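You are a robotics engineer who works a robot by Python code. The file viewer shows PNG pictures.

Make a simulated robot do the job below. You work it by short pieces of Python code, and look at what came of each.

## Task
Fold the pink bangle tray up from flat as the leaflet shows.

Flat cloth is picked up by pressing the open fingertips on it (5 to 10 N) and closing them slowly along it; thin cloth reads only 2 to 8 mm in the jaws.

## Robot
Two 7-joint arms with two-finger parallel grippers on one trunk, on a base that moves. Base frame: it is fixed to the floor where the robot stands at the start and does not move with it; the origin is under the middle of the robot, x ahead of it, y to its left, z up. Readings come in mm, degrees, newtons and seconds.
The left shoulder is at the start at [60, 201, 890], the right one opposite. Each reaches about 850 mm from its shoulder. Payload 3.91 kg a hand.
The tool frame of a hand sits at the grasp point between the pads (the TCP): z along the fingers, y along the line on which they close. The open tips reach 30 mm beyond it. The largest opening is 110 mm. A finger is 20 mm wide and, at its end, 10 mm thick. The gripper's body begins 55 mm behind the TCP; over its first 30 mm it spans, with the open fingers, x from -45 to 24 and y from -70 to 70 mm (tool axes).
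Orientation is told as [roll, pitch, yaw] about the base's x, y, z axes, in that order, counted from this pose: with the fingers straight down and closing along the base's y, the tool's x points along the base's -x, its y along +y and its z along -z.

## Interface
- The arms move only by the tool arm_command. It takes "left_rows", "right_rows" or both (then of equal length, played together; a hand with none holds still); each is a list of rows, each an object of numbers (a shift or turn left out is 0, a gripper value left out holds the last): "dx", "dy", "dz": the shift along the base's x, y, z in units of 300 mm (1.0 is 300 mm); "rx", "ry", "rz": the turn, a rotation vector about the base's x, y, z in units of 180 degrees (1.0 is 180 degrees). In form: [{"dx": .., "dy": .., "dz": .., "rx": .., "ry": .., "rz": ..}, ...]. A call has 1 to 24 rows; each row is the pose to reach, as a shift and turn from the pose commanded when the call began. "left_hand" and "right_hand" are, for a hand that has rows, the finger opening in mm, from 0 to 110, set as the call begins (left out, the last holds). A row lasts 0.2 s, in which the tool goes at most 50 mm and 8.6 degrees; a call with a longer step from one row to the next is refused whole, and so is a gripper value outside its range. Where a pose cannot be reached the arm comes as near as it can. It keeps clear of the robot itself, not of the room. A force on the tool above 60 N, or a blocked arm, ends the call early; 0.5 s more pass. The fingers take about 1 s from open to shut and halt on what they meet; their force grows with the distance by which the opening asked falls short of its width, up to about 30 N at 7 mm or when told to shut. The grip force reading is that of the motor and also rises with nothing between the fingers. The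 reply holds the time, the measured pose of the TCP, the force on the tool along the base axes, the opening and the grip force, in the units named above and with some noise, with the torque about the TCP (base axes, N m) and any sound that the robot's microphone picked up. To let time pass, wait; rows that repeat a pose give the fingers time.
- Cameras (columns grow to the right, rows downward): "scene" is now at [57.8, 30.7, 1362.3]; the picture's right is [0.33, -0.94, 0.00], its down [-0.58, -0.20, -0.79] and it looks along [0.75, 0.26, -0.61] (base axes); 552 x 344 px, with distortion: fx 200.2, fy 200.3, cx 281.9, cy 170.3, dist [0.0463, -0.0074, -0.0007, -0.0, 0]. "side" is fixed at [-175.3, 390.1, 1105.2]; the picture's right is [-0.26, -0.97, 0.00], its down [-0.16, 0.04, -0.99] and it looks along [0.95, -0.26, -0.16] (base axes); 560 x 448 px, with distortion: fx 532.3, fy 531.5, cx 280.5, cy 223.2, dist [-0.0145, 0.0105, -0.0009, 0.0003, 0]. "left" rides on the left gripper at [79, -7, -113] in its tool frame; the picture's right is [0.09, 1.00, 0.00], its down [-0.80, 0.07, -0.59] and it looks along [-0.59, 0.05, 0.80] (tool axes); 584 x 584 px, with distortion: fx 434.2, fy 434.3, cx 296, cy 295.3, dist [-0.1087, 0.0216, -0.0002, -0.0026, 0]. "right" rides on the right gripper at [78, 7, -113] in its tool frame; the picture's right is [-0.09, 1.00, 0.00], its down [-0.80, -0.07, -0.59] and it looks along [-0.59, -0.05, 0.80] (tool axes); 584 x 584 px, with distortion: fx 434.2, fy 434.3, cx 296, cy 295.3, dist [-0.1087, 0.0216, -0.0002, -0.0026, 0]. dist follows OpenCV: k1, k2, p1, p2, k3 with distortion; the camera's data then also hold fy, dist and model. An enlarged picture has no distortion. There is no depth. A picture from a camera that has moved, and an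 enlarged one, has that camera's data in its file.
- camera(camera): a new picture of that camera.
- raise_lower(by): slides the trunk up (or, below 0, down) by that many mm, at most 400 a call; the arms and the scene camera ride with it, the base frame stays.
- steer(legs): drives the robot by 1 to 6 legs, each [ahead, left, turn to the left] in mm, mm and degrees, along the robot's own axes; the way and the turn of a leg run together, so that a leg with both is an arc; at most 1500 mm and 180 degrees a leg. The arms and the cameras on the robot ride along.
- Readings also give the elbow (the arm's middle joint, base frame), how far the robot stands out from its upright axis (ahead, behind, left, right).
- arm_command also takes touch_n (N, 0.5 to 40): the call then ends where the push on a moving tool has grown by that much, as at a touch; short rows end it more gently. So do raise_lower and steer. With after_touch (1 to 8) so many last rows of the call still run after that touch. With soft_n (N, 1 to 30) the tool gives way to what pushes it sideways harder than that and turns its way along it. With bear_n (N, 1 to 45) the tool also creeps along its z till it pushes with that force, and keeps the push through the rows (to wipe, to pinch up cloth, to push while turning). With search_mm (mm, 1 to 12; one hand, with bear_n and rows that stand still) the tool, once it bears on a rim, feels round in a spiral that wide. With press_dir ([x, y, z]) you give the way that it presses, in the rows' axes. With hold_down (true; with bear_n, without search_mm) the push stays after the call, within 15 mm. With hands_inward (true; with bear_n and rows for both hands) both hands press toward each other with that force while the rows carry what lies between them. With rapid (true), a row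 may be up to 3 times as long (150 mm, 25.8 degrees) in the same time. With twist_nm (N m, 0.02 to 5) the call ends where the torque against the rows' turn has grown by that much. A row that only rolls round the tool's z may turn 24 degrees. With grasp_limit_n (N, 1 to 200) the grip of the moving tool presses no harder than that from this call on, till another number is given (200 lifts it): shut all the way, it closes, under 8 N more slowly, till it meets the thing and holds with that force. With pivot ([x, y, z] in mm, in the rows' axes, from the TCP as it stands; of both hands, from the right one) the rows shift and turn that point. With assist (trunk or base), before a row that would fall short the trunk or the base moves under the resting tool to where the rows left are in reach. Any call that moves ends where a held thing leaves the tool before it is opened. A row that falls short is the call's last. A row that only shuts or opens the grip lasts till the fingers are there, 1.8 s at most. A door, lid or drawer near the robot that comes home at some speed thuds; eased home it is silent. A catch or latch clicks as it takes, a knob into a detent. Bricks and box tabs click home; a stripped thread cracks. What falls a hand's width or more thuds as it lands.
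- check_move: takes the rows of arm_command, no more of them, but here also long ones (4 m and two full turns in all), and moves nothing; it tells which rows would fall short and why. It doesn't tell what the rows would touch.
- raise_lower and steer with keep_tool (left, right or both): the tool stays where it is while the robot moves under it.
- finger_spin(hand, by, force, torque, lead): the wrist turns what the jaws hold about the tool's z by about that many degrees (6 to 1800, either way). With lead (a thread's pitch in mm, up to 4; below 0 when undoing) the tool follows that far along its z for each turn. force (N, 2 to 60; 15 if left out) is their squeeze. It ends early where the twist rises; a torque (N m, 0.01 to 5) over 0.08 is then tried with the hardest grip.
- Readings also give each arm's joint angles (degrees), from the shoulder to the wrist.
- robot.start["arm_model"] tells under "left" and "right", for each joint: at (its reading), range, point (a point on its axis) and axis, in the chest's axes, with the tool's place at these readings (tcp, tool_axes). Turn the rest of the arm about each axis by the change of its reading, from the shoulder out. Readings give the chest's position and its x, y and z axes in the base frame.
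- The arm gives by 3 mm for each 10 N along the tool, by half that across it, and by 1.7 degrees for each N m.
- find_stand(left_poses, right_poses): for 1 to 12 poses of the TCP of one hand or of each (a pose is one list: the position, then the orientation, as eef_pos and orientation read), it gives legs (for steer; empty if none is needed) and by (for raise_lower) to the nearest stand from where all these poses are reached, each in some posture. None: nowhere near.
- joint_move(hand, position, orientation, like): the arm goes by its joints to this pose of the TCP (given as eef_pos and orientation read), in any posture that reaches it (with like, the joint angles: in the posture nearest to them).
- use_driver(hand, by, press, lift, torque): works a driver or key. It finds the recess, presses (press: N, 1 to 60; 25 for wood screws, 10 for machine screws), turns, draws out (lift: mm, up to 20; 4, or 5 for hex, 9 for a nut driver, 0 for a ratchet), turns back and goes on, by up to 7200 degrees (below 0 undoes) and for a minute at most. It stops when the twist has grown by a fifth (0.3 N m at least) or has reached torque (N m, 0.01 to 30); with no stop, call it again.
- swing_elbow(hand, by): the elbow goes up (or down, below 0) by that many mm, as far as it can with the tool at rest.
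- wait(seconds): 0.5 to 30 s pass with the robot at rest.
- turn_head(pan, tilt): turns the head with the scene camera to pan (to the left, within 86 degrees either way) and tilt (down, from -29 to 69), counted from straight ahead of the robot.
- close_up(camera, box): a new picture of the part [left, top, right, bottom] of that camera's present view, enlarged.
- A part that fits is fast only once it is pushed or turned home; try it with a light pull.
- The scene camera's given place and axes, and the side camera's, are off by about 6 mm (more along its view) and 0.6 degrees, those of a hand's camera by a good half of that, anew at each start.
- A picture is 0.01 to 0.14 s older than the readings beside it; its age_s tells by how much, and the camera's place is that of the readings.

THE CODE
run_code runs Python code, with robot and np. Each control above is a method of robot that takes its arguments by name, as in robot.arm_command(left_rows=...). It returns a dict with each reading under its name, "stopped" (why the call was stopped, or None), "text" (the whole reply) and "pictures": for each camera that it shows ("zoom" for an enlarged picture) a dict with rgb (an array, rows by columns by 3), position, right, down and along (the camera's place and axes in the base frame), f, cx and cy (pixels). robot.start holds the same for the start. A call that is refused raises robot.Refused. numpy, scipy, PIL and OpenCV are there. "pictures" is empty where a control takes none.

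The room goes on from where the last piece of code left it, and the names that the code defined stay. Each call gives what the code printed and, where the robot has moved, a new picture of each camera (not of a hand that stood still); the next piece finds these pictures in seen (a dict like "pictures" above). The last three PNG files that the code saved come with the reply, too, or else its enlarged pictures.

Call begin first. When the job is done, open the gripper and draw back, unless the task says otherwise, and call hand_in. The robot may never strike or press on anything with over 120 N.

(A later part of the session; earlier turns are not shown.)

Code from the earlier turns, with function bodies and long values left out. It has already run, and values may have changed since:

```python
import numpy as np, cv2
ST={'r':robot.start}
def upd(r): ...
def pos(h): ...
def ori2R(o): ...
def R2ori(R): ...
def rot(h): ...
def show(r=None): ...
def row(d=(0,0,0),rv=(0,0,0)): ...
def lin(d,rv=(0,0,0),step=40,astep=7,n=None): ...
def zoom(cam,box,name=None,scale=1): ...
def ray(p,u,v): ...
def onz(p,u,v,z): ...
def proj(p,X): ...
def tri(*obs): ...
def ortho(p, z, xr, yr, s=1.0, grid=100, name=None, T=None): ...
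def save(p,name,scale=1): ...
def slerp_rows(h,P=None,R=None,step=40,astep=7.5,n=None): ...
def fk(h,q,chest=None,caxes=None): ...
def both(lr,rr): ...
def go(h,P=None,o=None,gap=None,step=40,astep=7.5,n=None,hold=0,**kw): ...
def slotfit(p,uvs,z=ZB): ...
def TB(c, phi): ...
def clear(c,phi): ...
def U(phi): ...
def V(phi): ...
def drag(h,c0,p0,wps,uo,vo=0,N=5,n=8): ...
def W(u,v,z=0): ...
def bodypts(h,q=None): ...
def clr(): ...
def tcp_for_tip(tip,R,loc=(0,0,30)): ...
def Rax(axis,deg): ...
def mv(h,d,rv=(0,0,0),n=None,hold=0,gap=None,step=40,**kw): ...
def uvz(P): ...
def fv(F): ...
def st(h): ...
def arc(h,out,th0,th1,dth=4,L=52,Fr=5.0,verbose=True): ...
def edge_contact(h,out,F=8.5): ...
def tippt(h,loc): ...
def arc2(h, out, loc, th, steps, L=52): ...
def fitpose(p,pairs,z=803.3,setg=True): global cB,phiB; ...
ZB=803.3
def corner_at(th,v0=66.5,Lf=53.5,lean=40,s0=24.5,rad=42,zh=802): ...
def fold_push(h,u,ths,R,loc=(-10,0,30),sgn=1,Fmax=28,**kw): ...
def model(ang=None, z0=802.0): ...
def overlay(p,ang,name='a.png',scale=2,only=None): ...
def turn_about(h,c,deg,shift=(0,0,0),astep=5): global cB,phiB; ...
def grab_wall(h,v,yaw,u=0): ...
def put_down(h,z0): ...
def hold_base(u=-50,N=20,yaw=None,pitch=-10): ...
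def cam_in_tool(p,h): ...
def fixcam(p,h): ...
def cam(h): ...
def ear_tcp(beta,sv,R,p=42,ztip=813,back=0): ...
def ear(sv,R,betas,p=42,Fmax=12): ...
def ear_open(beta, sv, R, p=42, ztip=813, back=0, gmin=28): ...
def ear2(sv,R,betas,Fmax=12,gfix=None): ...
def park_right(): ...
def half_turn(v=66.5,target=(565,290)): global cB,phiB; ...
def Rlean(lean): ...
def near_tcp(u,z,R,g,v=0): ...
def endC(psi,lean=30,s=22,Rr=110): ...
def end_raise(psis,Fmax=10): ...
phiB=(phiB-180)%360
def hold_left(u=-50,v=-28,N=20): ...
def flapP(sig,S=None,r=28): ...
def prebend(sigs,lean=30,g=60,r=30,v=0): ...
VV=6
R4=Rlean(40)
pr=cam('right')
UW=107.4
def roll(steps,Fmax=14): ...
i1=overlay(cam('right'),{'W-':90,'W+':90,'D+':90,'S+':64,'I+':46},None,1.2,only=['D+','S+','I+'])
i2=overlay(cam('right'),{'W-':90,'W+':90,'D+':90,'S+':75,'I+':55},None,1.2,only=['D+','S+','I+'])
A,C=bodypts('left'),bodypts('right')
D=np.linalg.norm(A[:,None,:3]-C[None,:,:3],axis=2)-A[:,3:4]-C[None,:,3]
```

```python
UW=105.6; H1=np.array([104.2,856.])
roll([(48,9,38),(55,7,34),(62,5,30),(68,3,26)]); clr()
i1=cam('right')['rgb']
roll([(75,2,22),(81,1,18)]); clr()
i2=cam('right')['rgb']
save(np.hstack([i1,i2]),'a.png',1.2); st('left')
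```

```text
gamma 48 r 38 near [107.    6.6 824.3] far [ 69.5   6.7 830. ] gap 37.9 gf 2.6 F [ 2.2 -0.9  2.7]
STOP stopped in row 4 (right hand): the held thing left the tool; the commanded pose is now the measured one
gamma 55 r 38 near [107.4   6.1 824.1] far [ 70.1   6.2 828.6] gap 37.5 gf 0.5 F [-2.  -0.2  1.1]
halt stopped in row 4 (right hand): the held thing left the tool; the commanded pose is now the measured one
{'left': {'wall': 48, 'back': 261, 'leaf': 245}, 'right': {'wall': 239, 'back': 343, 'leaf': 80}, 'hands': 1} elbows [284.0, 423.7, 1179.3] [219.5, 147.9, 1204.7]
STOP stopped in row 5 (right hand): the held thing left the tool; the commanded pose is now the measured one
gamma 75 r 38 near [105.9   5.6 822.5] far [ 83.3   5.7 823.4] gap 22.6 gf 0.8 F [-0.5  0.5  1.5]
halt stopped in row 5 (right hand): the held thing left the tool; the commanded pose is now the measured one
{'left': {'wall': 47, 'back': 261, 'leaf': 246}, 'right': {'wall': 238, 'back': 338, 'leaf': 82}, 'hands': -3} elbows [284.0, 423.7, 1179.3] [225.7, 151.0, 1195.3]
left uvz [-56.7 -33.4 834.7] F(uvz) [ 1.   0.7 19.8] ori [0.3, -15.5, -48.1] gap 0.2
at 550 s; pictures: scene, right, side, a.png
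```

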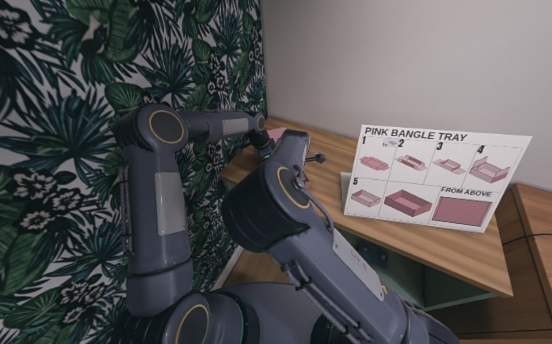

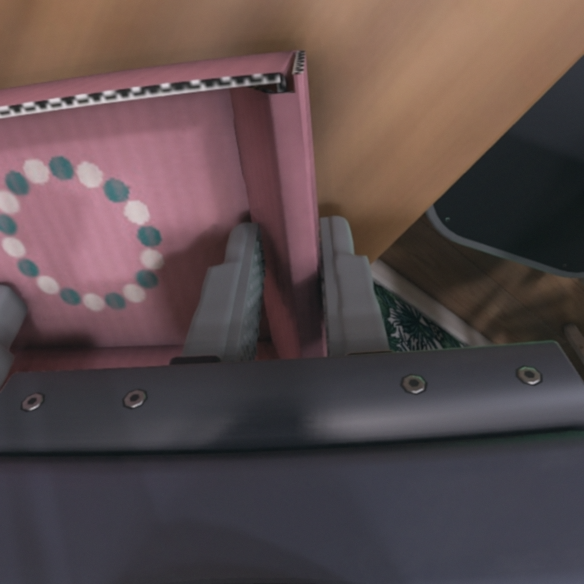

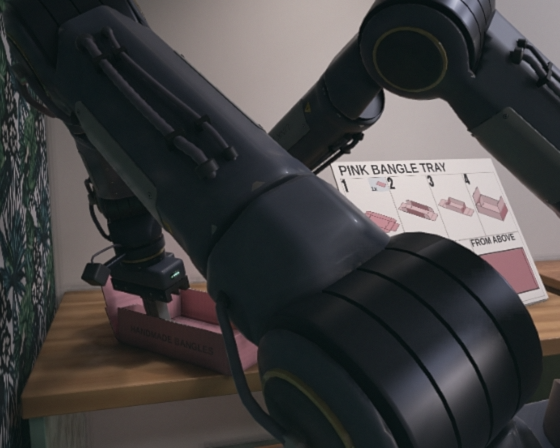

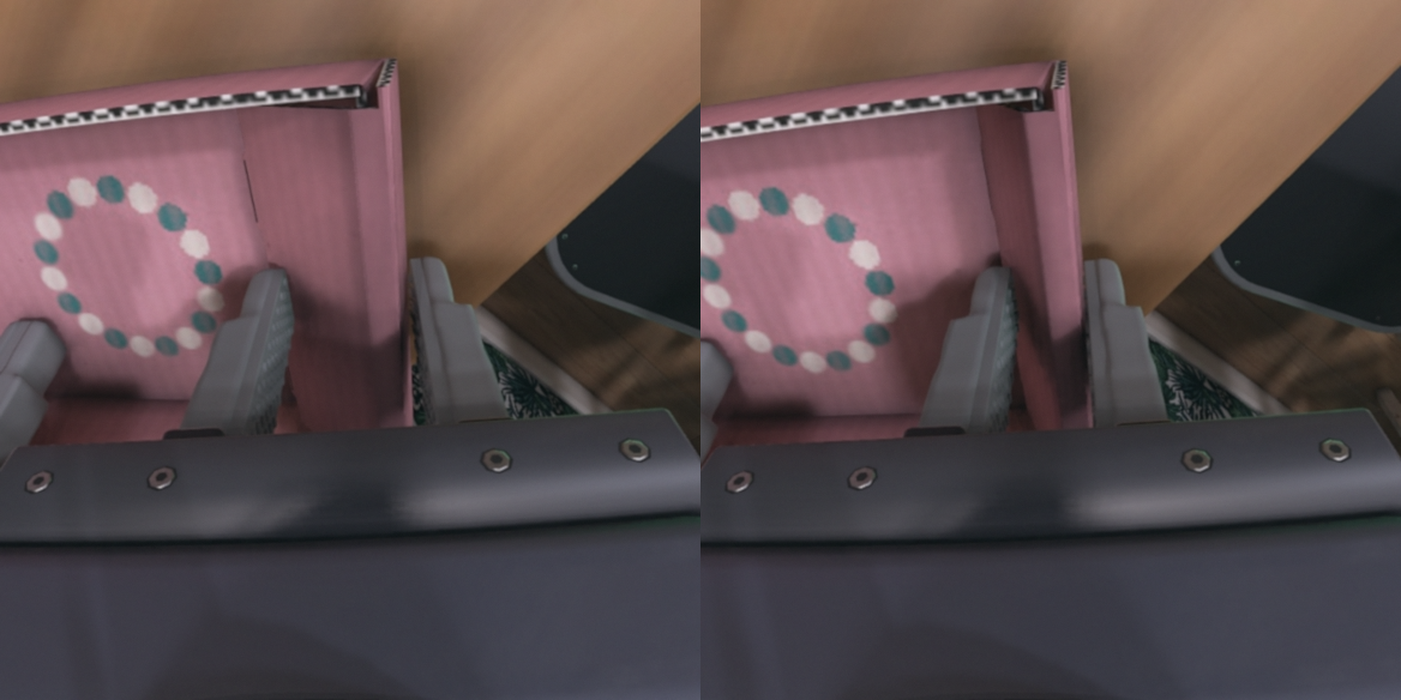

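```python
def say(r):
    L=[ln for ln in r['text'].split('\n') if any(w in ln for w in ('sound','heard','click','thud','crack','stopped'))]
    print('gap',r['right_finger_gap'],'gf',r['right_gripper_force'],'tcp',uvz(pos('right')),'F',fv(r['right_ft_force']),L)
R0r=Rlean(0)
r=go('right',near_tcp(UW,816,R0r,16,VV),R0r,step=3,hold=4,gap=16); say(r)
i1=cam('right')['rgb']
r=go('right',near_tcp(UW,813,R0r,11,VV),R0r,step=3,hold=4,gap=11); say(r)
i2=cam('right')['rgb']
save(np.hstack([i1,i2]),'a.png',1.2); print(r['text'][-300:])
```

```text
gap 20.3 gf 17.5 tcp [ 95.7   5.6 852.4] F [-1.1 -0.5 14.7] []
gap 20.1 gf 29.0 tcp [ 95.8   5.7 852.4] F [-7.  -2.2 36.4] []
f: [120.0, -250.0]
trunk travel left (down, up): [-436.0, 154.0]
robot x, y, heading: [61.6, 54.5, 20.0]
stands out: [658.0, 287.0, 347.0, 295.0]
chest position: [62.1, 56.1, 993.2]
chest axes: [[0.9393, 0.3432, 0.0003], [-0.3432, 0.9393, -0.0009], [-0.0006, 0.0007, 1.0]]
head pan, tilt: [4.9, 50.0]
at 553 s; pictures: scene, right, side, a.png
```

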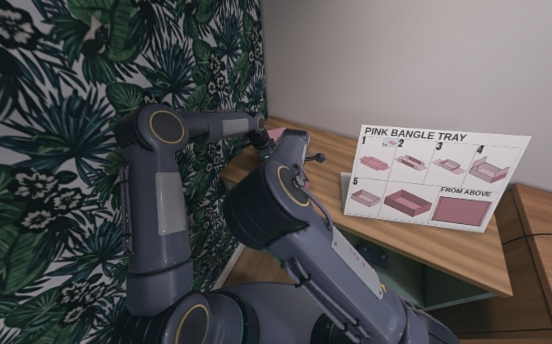

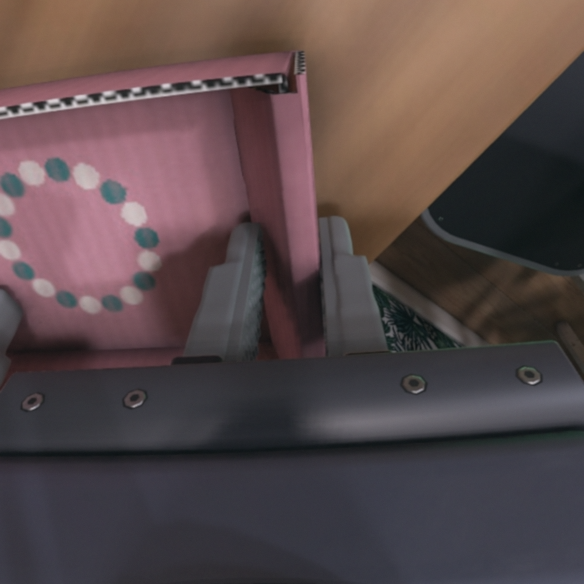

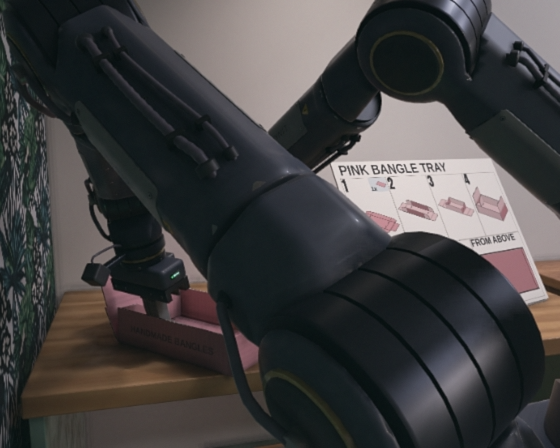

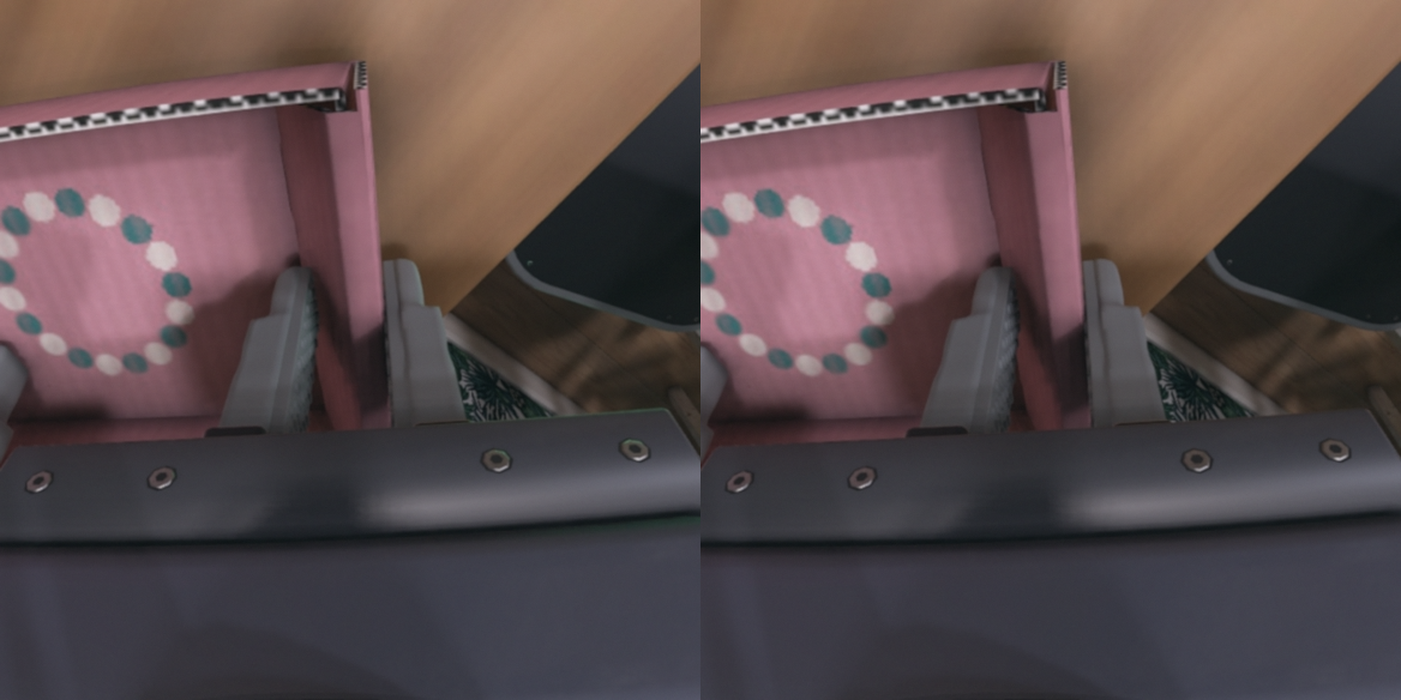

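```python
r=mv('right',-U(phiB)*1.5+[0,0,6],n=3,hold=2); say(r)
for i in range(6):
    F=fv(r['right_ft_force'])
    if F[2]<1.0: break
    r=mv('right',[0,0,min(4,max(1,F[2]*0.3))],n=2,hold=2); say(r)
st('left')
save(zoom('right',[190,40,390,240]),'a.png',1.6)
```

```text
gap 20.1 gf 28.6 tcp [ 95.8   5.7 852.4] F [-5.1 -0.7 21.5] []
gap 20.1 gf 28.9 tcp [ 95.8   5.7 852.5] F [-8.  -0.9  9.7] []
gap 20.1 gf 28.9 tcp [ 95.8   5.7 852.5] F [-9.5 -1.   1.2] []
gap 20.1 gf 28.8 tcp [ 96.    5.6 852.6] F [-9.1 -1.5  1.8] []
gap 19.2 gf 26.7 tcp [ 96.4   5.5 852.7] F [-9.1 -1.6  0.1] []
left uvz [-56.3 -33.4 834.7] F(uvz) [ 1.8  1.3 19.8] ori [0.2, -15.6, -48.2] gap 0.2
at 558 s; pictures: scene, side, a.png
```

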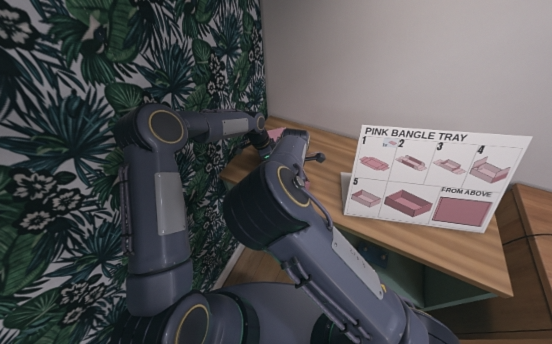

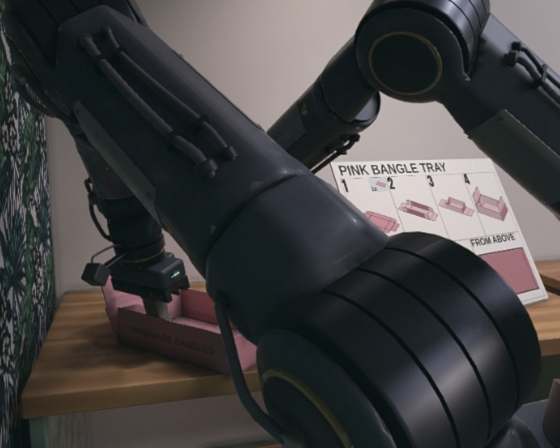

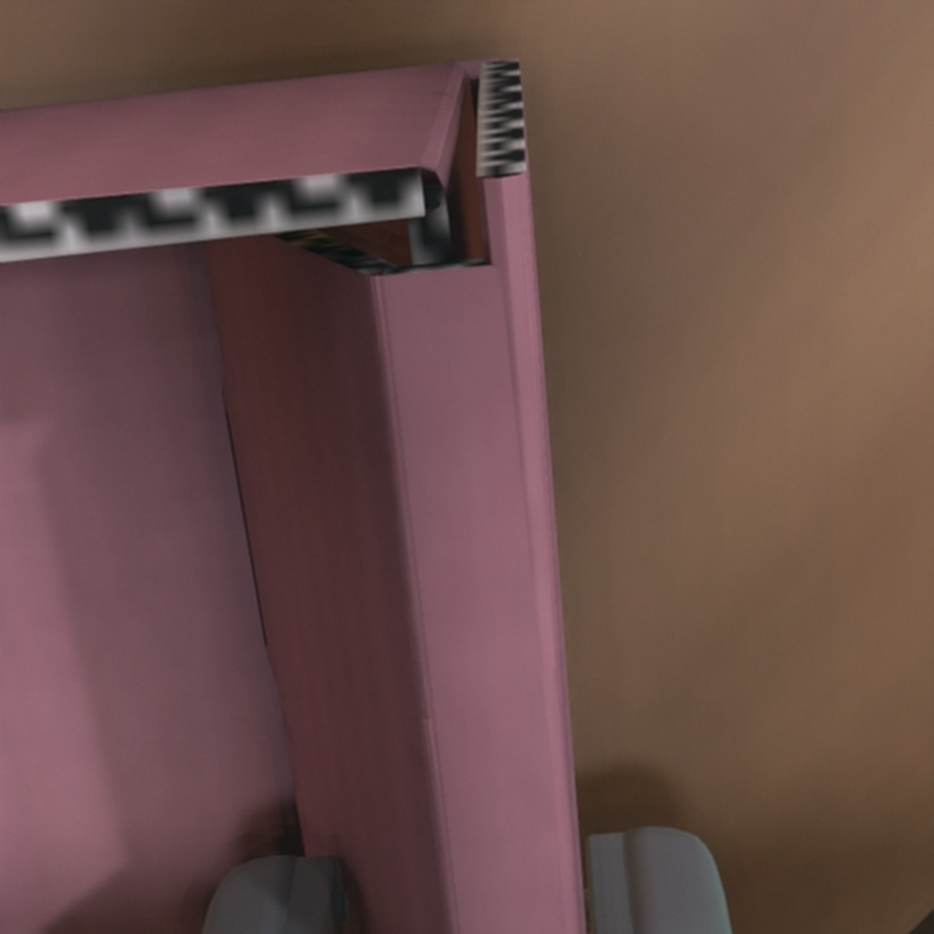

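```python
pz=fixcam(zoom('right',[190,40,390,240]),'right'); s=1.6
for nm,(x,y,z) in dict(botA=(207,265,803.3),botB=(222,385,803.3),tabA=(224,400,803.3),tabB=(266,645,803.3),botC=(297,800,803.3),H2a=(378,275,856),H2b=(445,920,856),H1a=(490,268,857),H1out=(528,180,855),H1b=(583,920,855),wallend=(422,170,855.5),wallend2=(424,215,855.5),botout=(519,61,801),botcorner=(462,63,801)).items():
    print(nm,uvz(onz(pz,x/s,y/s,z)))
pr=cam('right'); print('ring',uvz(onz(pr,71,235,ZB)))
save(zoom('right',[215,60,315,160]),'a.png',1.6)
save(zoom('right',[220,200,380,360]),'b.png',1.6)
```

```text
botA [ 81.3  57.8 803.3]
botB [ 80.9  49.  803.3]
tabA [ 80.9  47.8 803.3]
tabB [ 81.   27.4 803.3]
botC [ 81.4  12.8 803.3]
H2a [ 98.8  66.1 856. ]
H2b [ 98.3  28.  856. ]
H1a [104.7  66.1 857. ]
H1out [107.   69.6 855. ]
H1b [107.   26.8 855. ]
wallend [101.6  70.7 855.5]
wallend2 [101.5  68.6 855.5]
botout [106.4  69.  801. ]
botcorner [102.2  69.3 801. ]
ring [  1.5   8.8 803.3]
at 558 s; pictures: a.png, b.png
```

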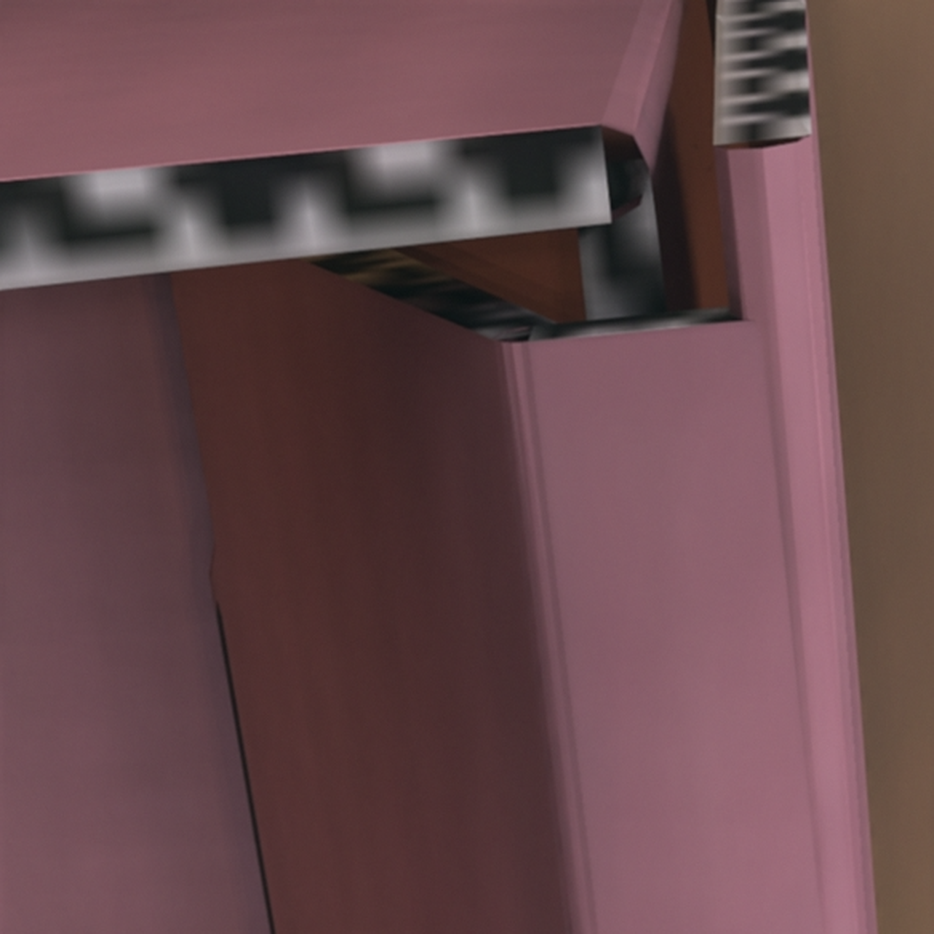

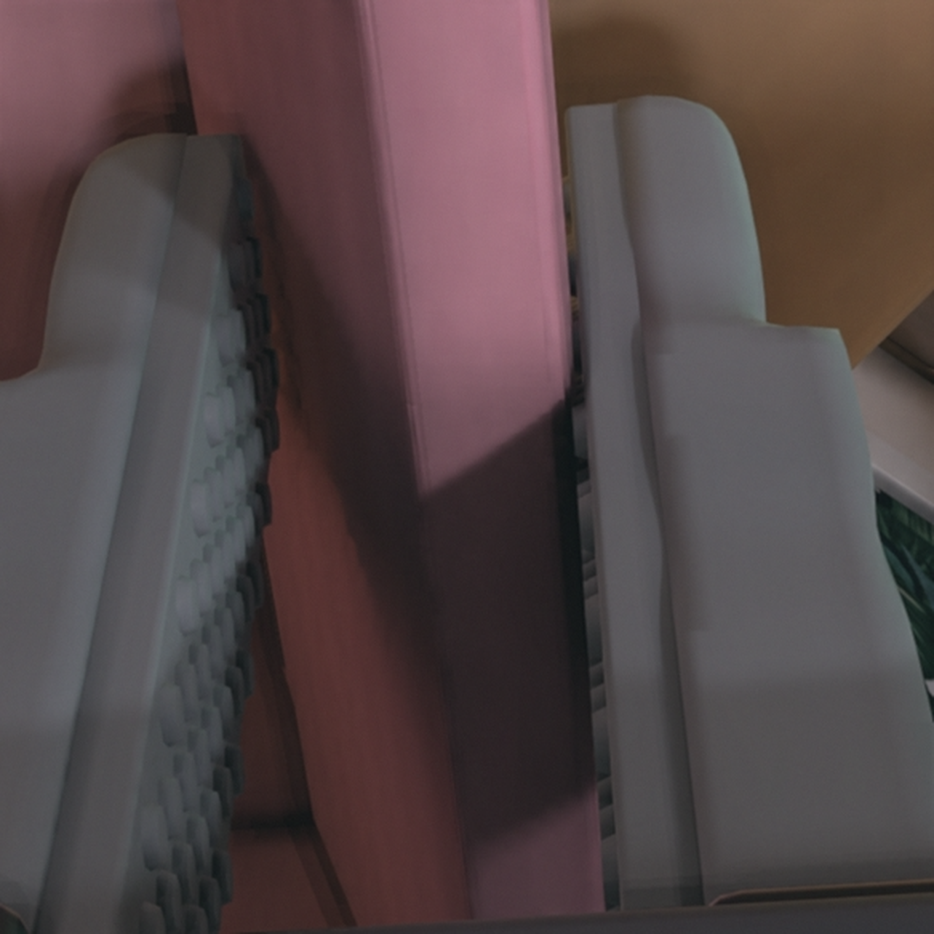

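```python
r=mv('right',-U(phiB)*2.5,n=2,hold=2); say(r)
UW=106.2
r=go('right',near_tcp(UW,822.5,R0r,30,VV),R0r,step=3,hold=4,gap=30); say(r)
for z in (817,812,809,806.5):
    r=go('right',near_tcp(UW,z,R0r,30,VV),R0r,step=3,hold=2); say(r)
    if abs(fv(r['right_ft_force'])[2])>8: print('halt'); break
clr()
save(zoom('right',[170,40,410,280]),'a.png',1.6)
```

```text
gap 19.1 gf 25.8 tcp [ 95.8   5.5 852.9] F [-5.2 -2.6  1. ] []
gap 29.9 gf 0.0 tcp [ 93.2   7.6 850.3] F [-1.1  0.2 -0.1] []
gap 30.0 gf 1.2 tcp [ 91.3   6.7 846.6] F [ 0.6  1.5 -1.1] []
gap 30.1 gf 0.1 tcp [ 91.8   5.1 843.8] F [-0.1 -0.4  0.1] []
gap 30.4 gf 0.7 tcp [ 91.1   6.5 839.5] F [0.7 0.  1.2] []
gap 30.4 gf 0.1 tcp [ 92.4   5.2 835.3] F [ 0.8 -0.   0.6] []
{'left': {'wall': 48, 'back': 261, 'leaf': 245}, 'right': {'wall': 232, 'back': 330, 'leaf': 88}, 'hands': -13} elbows [281.8, 427.0, 1179.2] [239.7, 160.8, 1182.5]
at 564 s; pictures: scene, right, side, a.png
```

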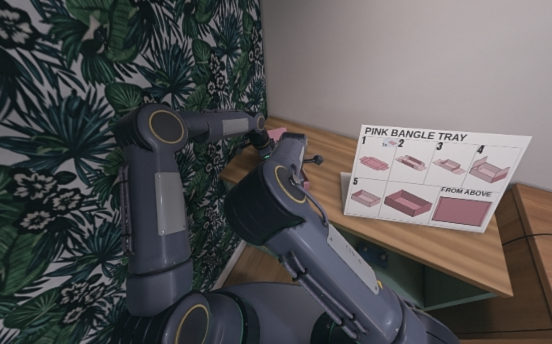

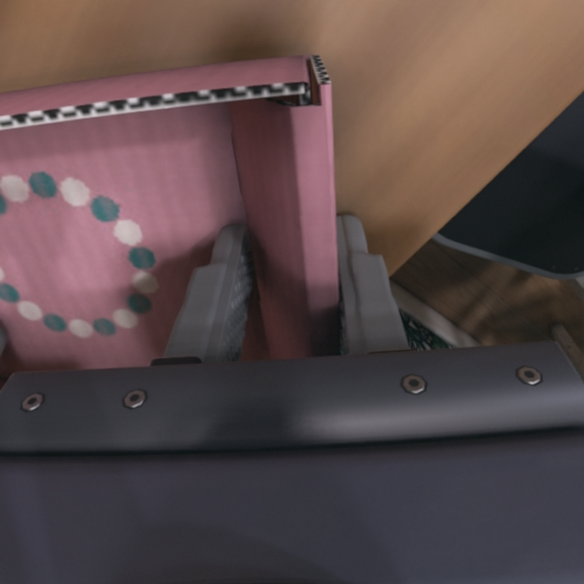

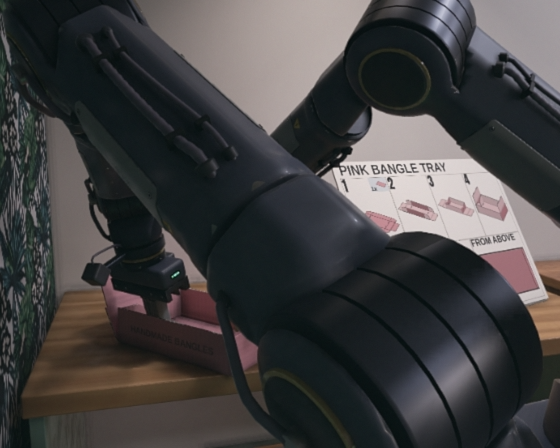

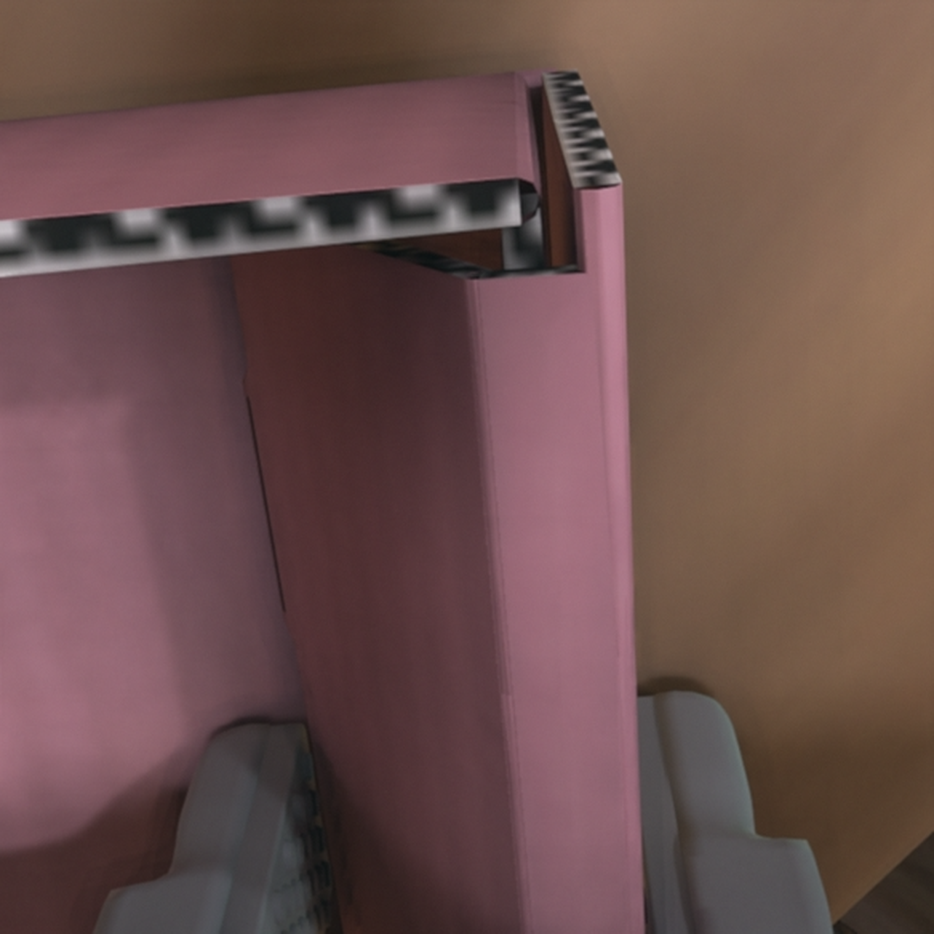

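```python
def close_step(g,dz=0,lean=0,**kw):
    g0=ST['r']['right_finger_gap']; F=fv(ST['r']['right_ft_force'])
    du=(g0-g)/2+np.clip(F[0]/5,-2,1); ax=np.cross([0,0,1.],U(phiB))
    pv=rot('right')@np.array([0,g0/2,28.])
    d=U(phiB)*du+[0,0,dz]+pv-Rax(ax,lean+1e-9)@pv
    r=upd(robot.arm_command(right_rows=[row(d*t,ax*lean*t) for t in (0.3,0.7,1,1,1,1)],right_hand=g,**kw)); say(r)
    return r
r=close_step(26,dz=0.5,grasp_limit_n=22)
r=close_step(22)
if r['right_finger_gap']<23.5: r=close_step(18)
print(r['text'][-200:])
save(zoom('right',[170,40,410,280]),'a.png',1.6)
```

```text
gap 33.1 gf 0.7 tcp [ 92.7   5.1 835.8] F [-1.6  0.5 -0.6] ['stopped in row 5 (right hand): the held thing left the tool; the commanded pose is now the measured one']
gap 23.3 gf 6.3 tcp [ 94.9   5.5 835.5] F [-10.3  -0.6  -0.1] []
gap 19.9 gf 10.0 tcp [ 97.1   5.2 836.1] F [-7.7  1.9  2. ] []
0.0]
stands out: [658.0, 287.0, 347.0, 295.0]
chest position: [64.1, 55.6, 991.3]
chest axes: [[0.9393, 0.3431, -0.0014], [-0.3431, 0.9393, -0.0007], [0.0011, 0.0011, 1.0]]
head pan, tilt: [4.9, 50.0]
at 569 s; pictures: scene, right, side, a.png
```

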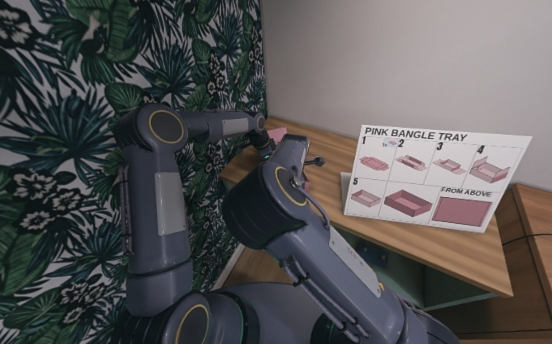

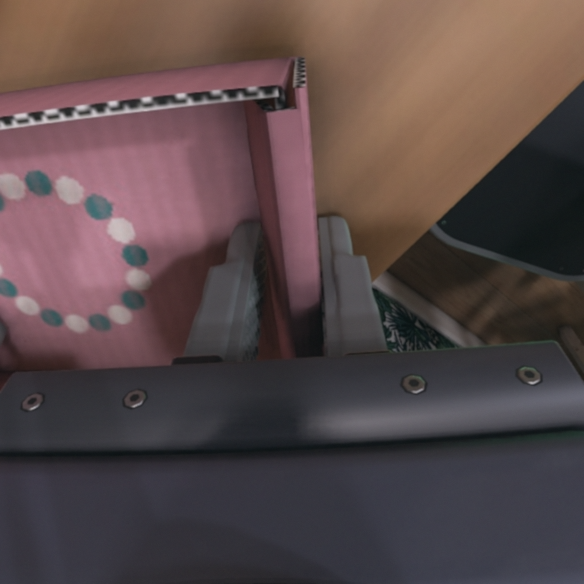

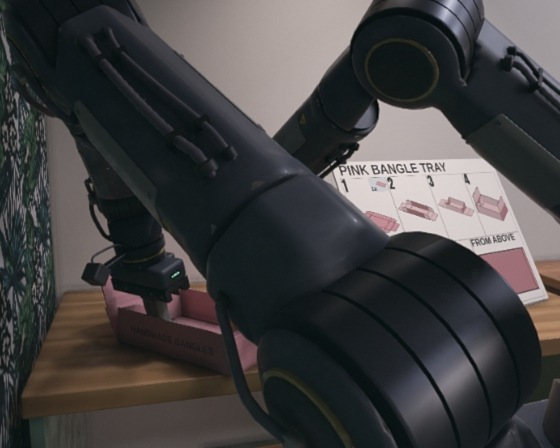

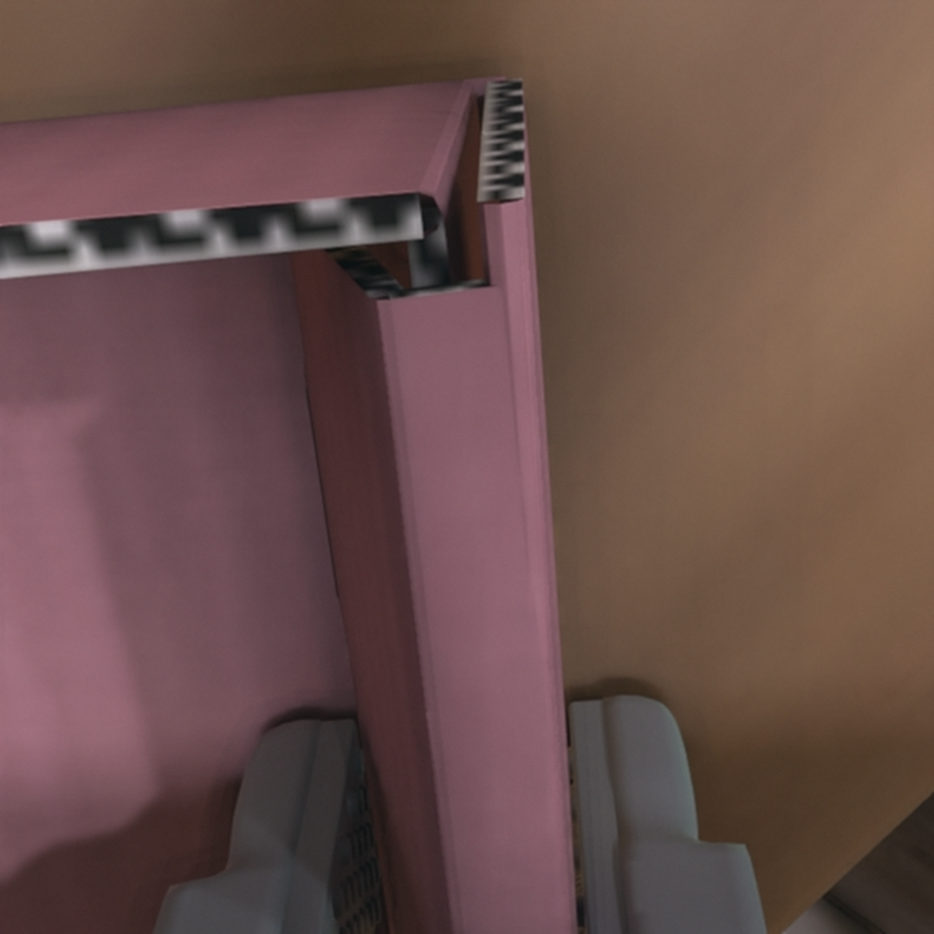

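```python
r=close_step(14)
r=close_step(10)
print(r['text'][-200:])
save(zoom('right',[170,40,410,280]),'a.png',1.6)
```

```text
gap 17.0 gf 11.8 tcp [ 98.2   6.3 837. ] F [-6.5  1.6  2. ] []
gap 11.2 gf 6.5 tcp [101.4   5.  837.7] F [-5.3 -1.4  0.8] []
0.0]
stands out: [658.0, 287.0, 347.0, 295.0]
chest position: [63.9, 55.7, 991.3]
chest axes: [[0.9393, 0.3432, -0.0013], [-0.3432, 0.9393, -0.0008], [0.0009, 0.0012, 1.0]]
head pan, tilt: [4.9, 50.0]
at 572 s; pictures: scene, right, side, a.png
```

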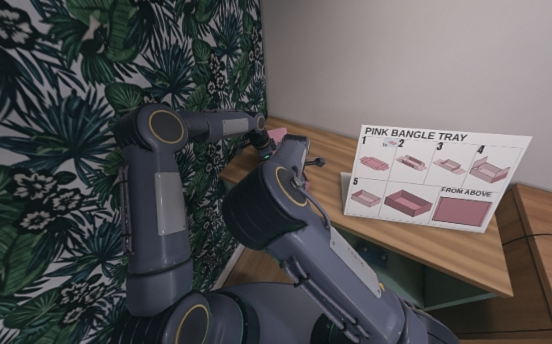

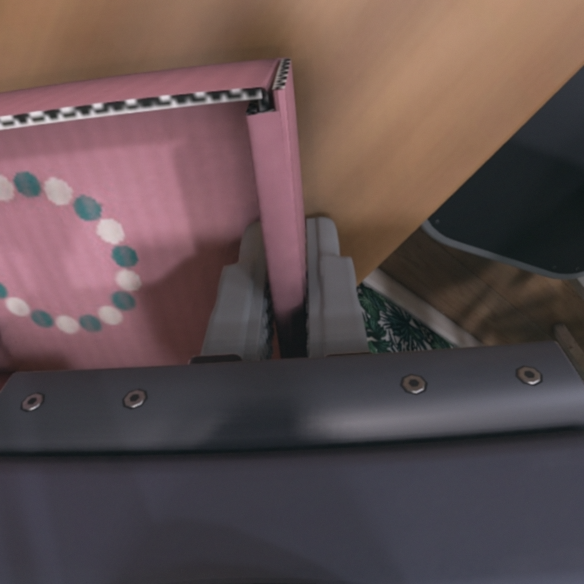

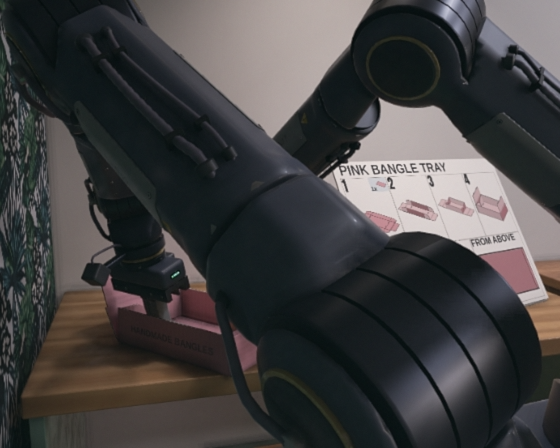

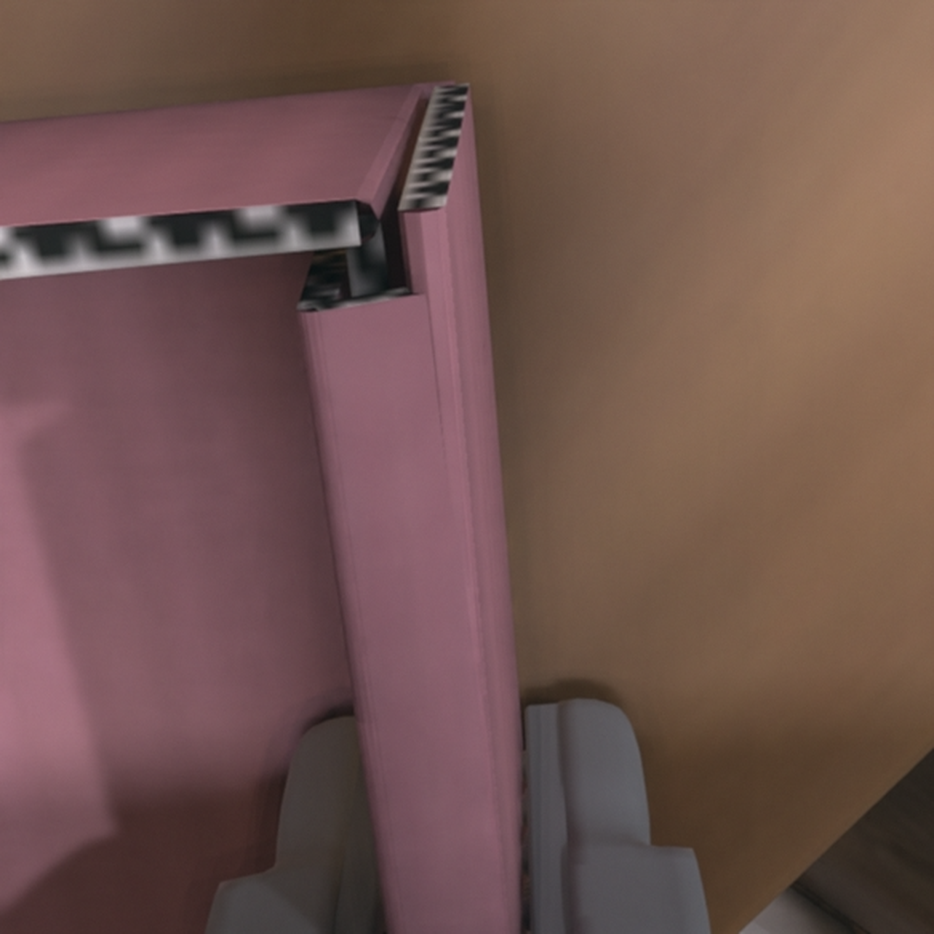

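```python
r=close_step(7); print(r['text'])
r=upd(robot.arm_command(right_rows=[row()]*5,right_hand=2)); say(r); print(r['text'][-200:])
save(zoom('right',[170,40,410,280]),'a.png',1.6)
```

```text
gap 9.7 gf 13.5 tcp [102.    5.1 837.7] F [-6.7 -0.1  2.7] []
t: 573.9
left_eef_pos: [593.6, 359.3, 833.1]
left_orientation: [0.1, -15.5, -48.2]
left_ft_force: [-1.7, -0.9, 19.6]
left_mean force: [-1.71, -1.91, 20.21]
left_still pressing with: 20
left_ft_torque: [-0.01, 0.07, -0.02]
left_finger_gap: 0.2
left_gripper_force: 23.7
left_joint angles: [0.4, 53.7, 12.2, 72.4, -20.8, 51.1, -50.2]
left_elbow: [280.2, 424.5, 1179.6]
right_eef_pos: [501.2, 225.8, 837.7]
right_orientation: [-1.0, -0.2, 132.0]
right_ft_force: [4.9, 4.5, 2.7]
right_mean force: [4.5, 4.86, 2.17]
right_ft_torque: [0.06, -0.14, -0.02]
right_finger_gap: 9.7
right_gripper_force: 13.5
right_joint angles: [-65.5, 72.1, -64.4, 90.1, -131.0, -61.0, 61.2]
right_elbow: [230.8, 158.8, 1188.2]
right joints allow a turn about the tool's z of: [120.0, -250.0]
trunk travel left (down, up): [-436.0, 154.0]
robot x, y, heading: [61.6, 54.5, 20.0]
stands out: [658.0, 287.0, 347.0, 295.0]
chest position: [63.9, 55.7, 991.3]
chest axes: [[0.9393, 0.3432, -0.0013], [-0.3432, 0.9393, -0.0008], [0.0009, 0.0012, 1.0]]
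head pan, tilt: [4.9, 50.0]
gap 9.0 gf 15.7 tcp [101.4   4.5 836.1] F [-9.2 -0.9  3. ] []
0.0]
stands out: [658.0, 287.0, 347.0, 295.0]
chest position: [64.1, 55.9, 991.3]
chest axes: [[0.9393, 0.3432, -0.0015], [-0.3432, 0.9393, -0.0009], [0.0011, 0.0014, 1.0]]
head pan, tilt: [4.9, 50.0]
at 575 s; pictures: scene, side, a.png
```

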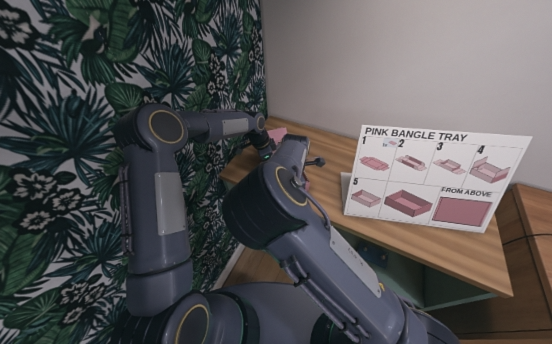

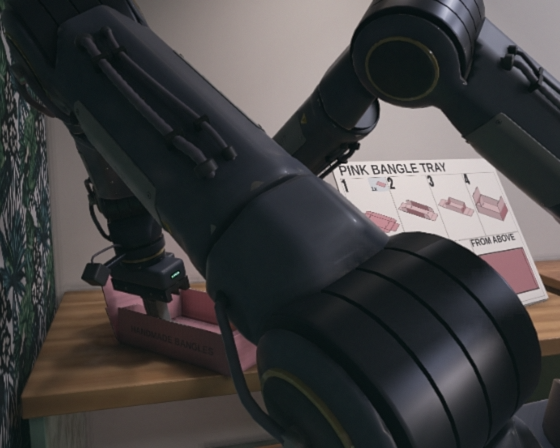

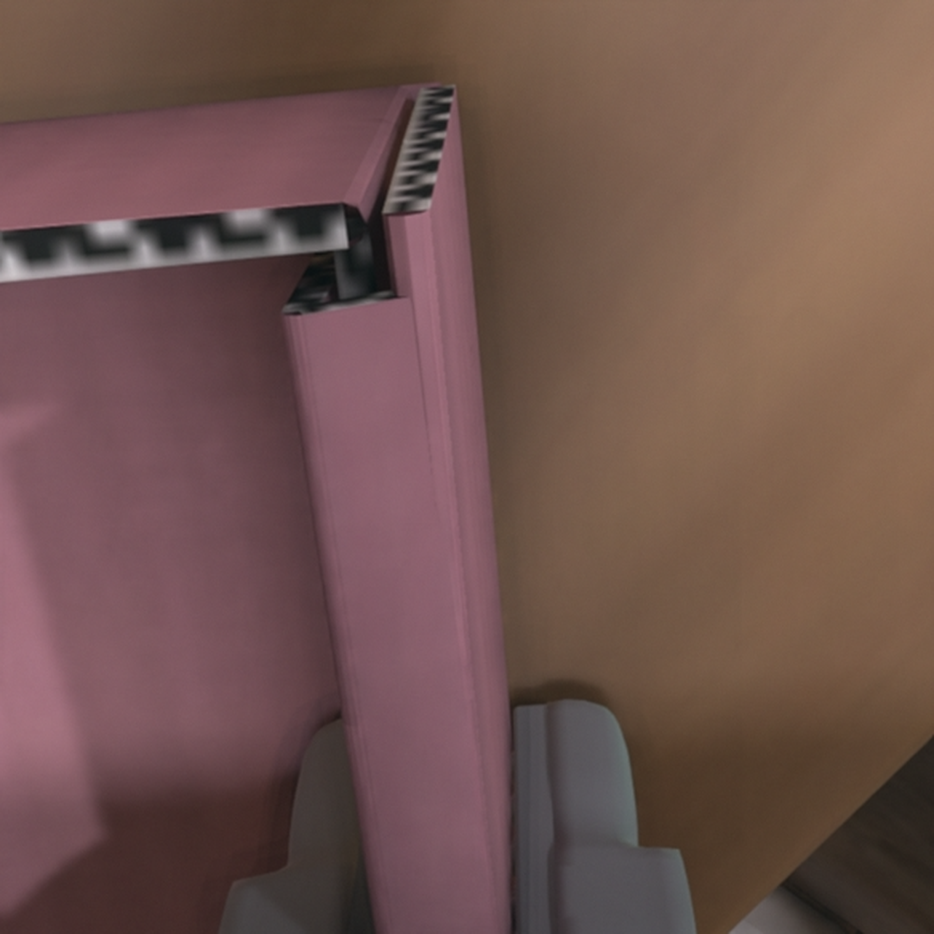

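```python
r=upd(robot.arm_command(right_rows=[row(-U(phiB)*1.0)]*6,right_hand=0,grasp_limit_n=5)); say(r); print([k for k in r.keys() if k not in robot.start])
r=upd(robot.wait(seconds=1)); say(r)
save(zoom('right',[170,40,410,280]),'a.png',1.6)
```

```text
gap 9.2 gf 6.8 tcp [101.4   4.5 835.7] F [-3.  -0.2  0.9] []
['left_mean force', 'left_still pressing with', 'right_mean force', "right joints allow a turn about the tool's z of"]
gap 9.2 gf 6.7 tcp [101.4   4.5 835.7] F [-3.8  0.1  0.3] []
at 577 s; pictures: scene, side, a.png
```

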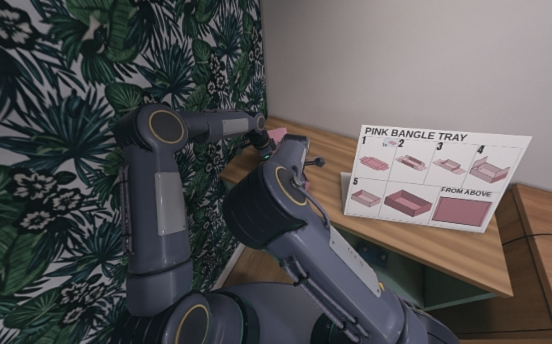

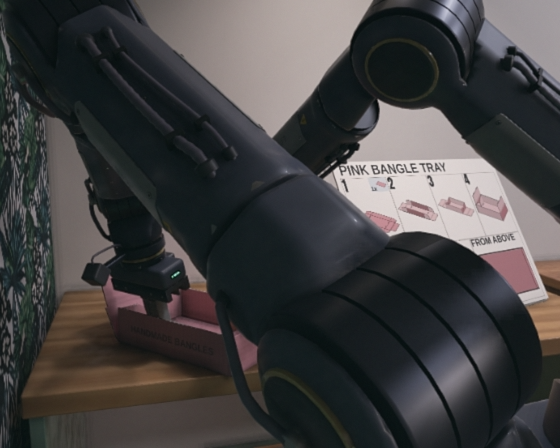

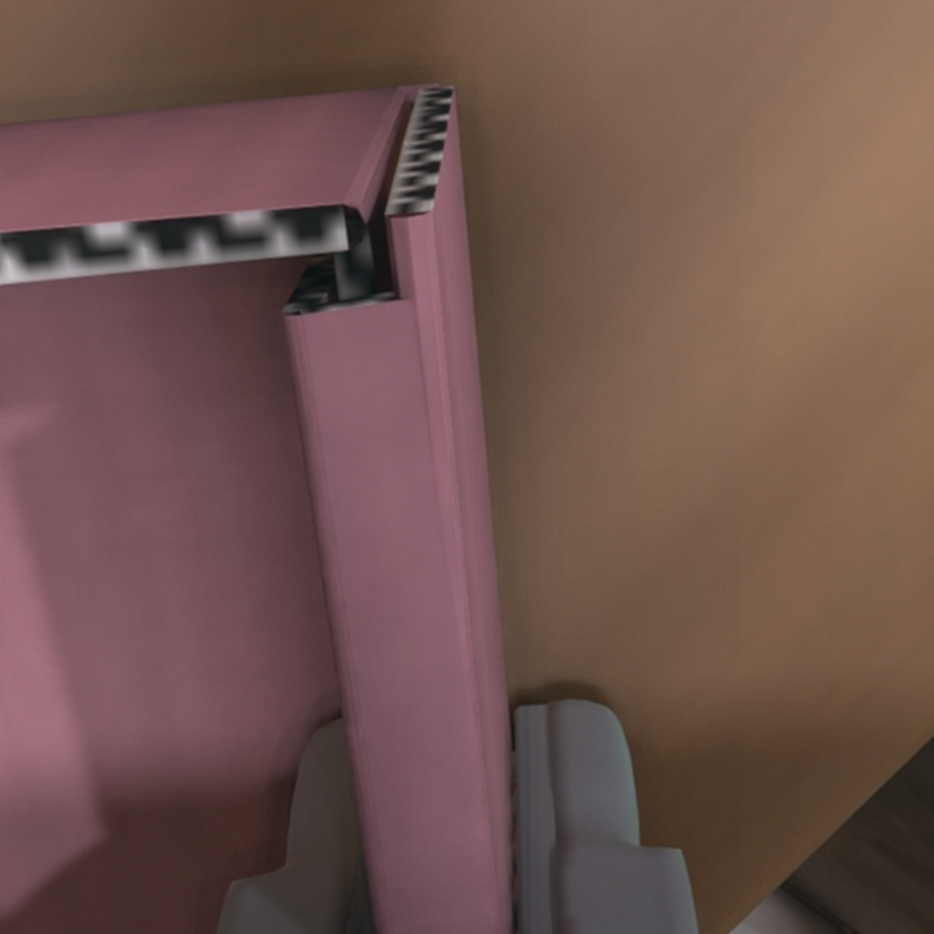

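```python
r=upd(robot.arm_command(right_rows=[row(-U(phiB)*1.0)]*2+[row(-U(phiB)*5.0)]*5,right_hand=24,grasp_limit_n=200)); say(r)
save(zoom('right',[170,40,410,280]),'a.png',1.6)
```

```text
gap 24.4 gf 0.1 tcp [ 98.    5.7 835.8] F [-0.1 -0.4  0.6] ['heard: click, click']
at 579 s; pictures: scene, right, side, a.png
```

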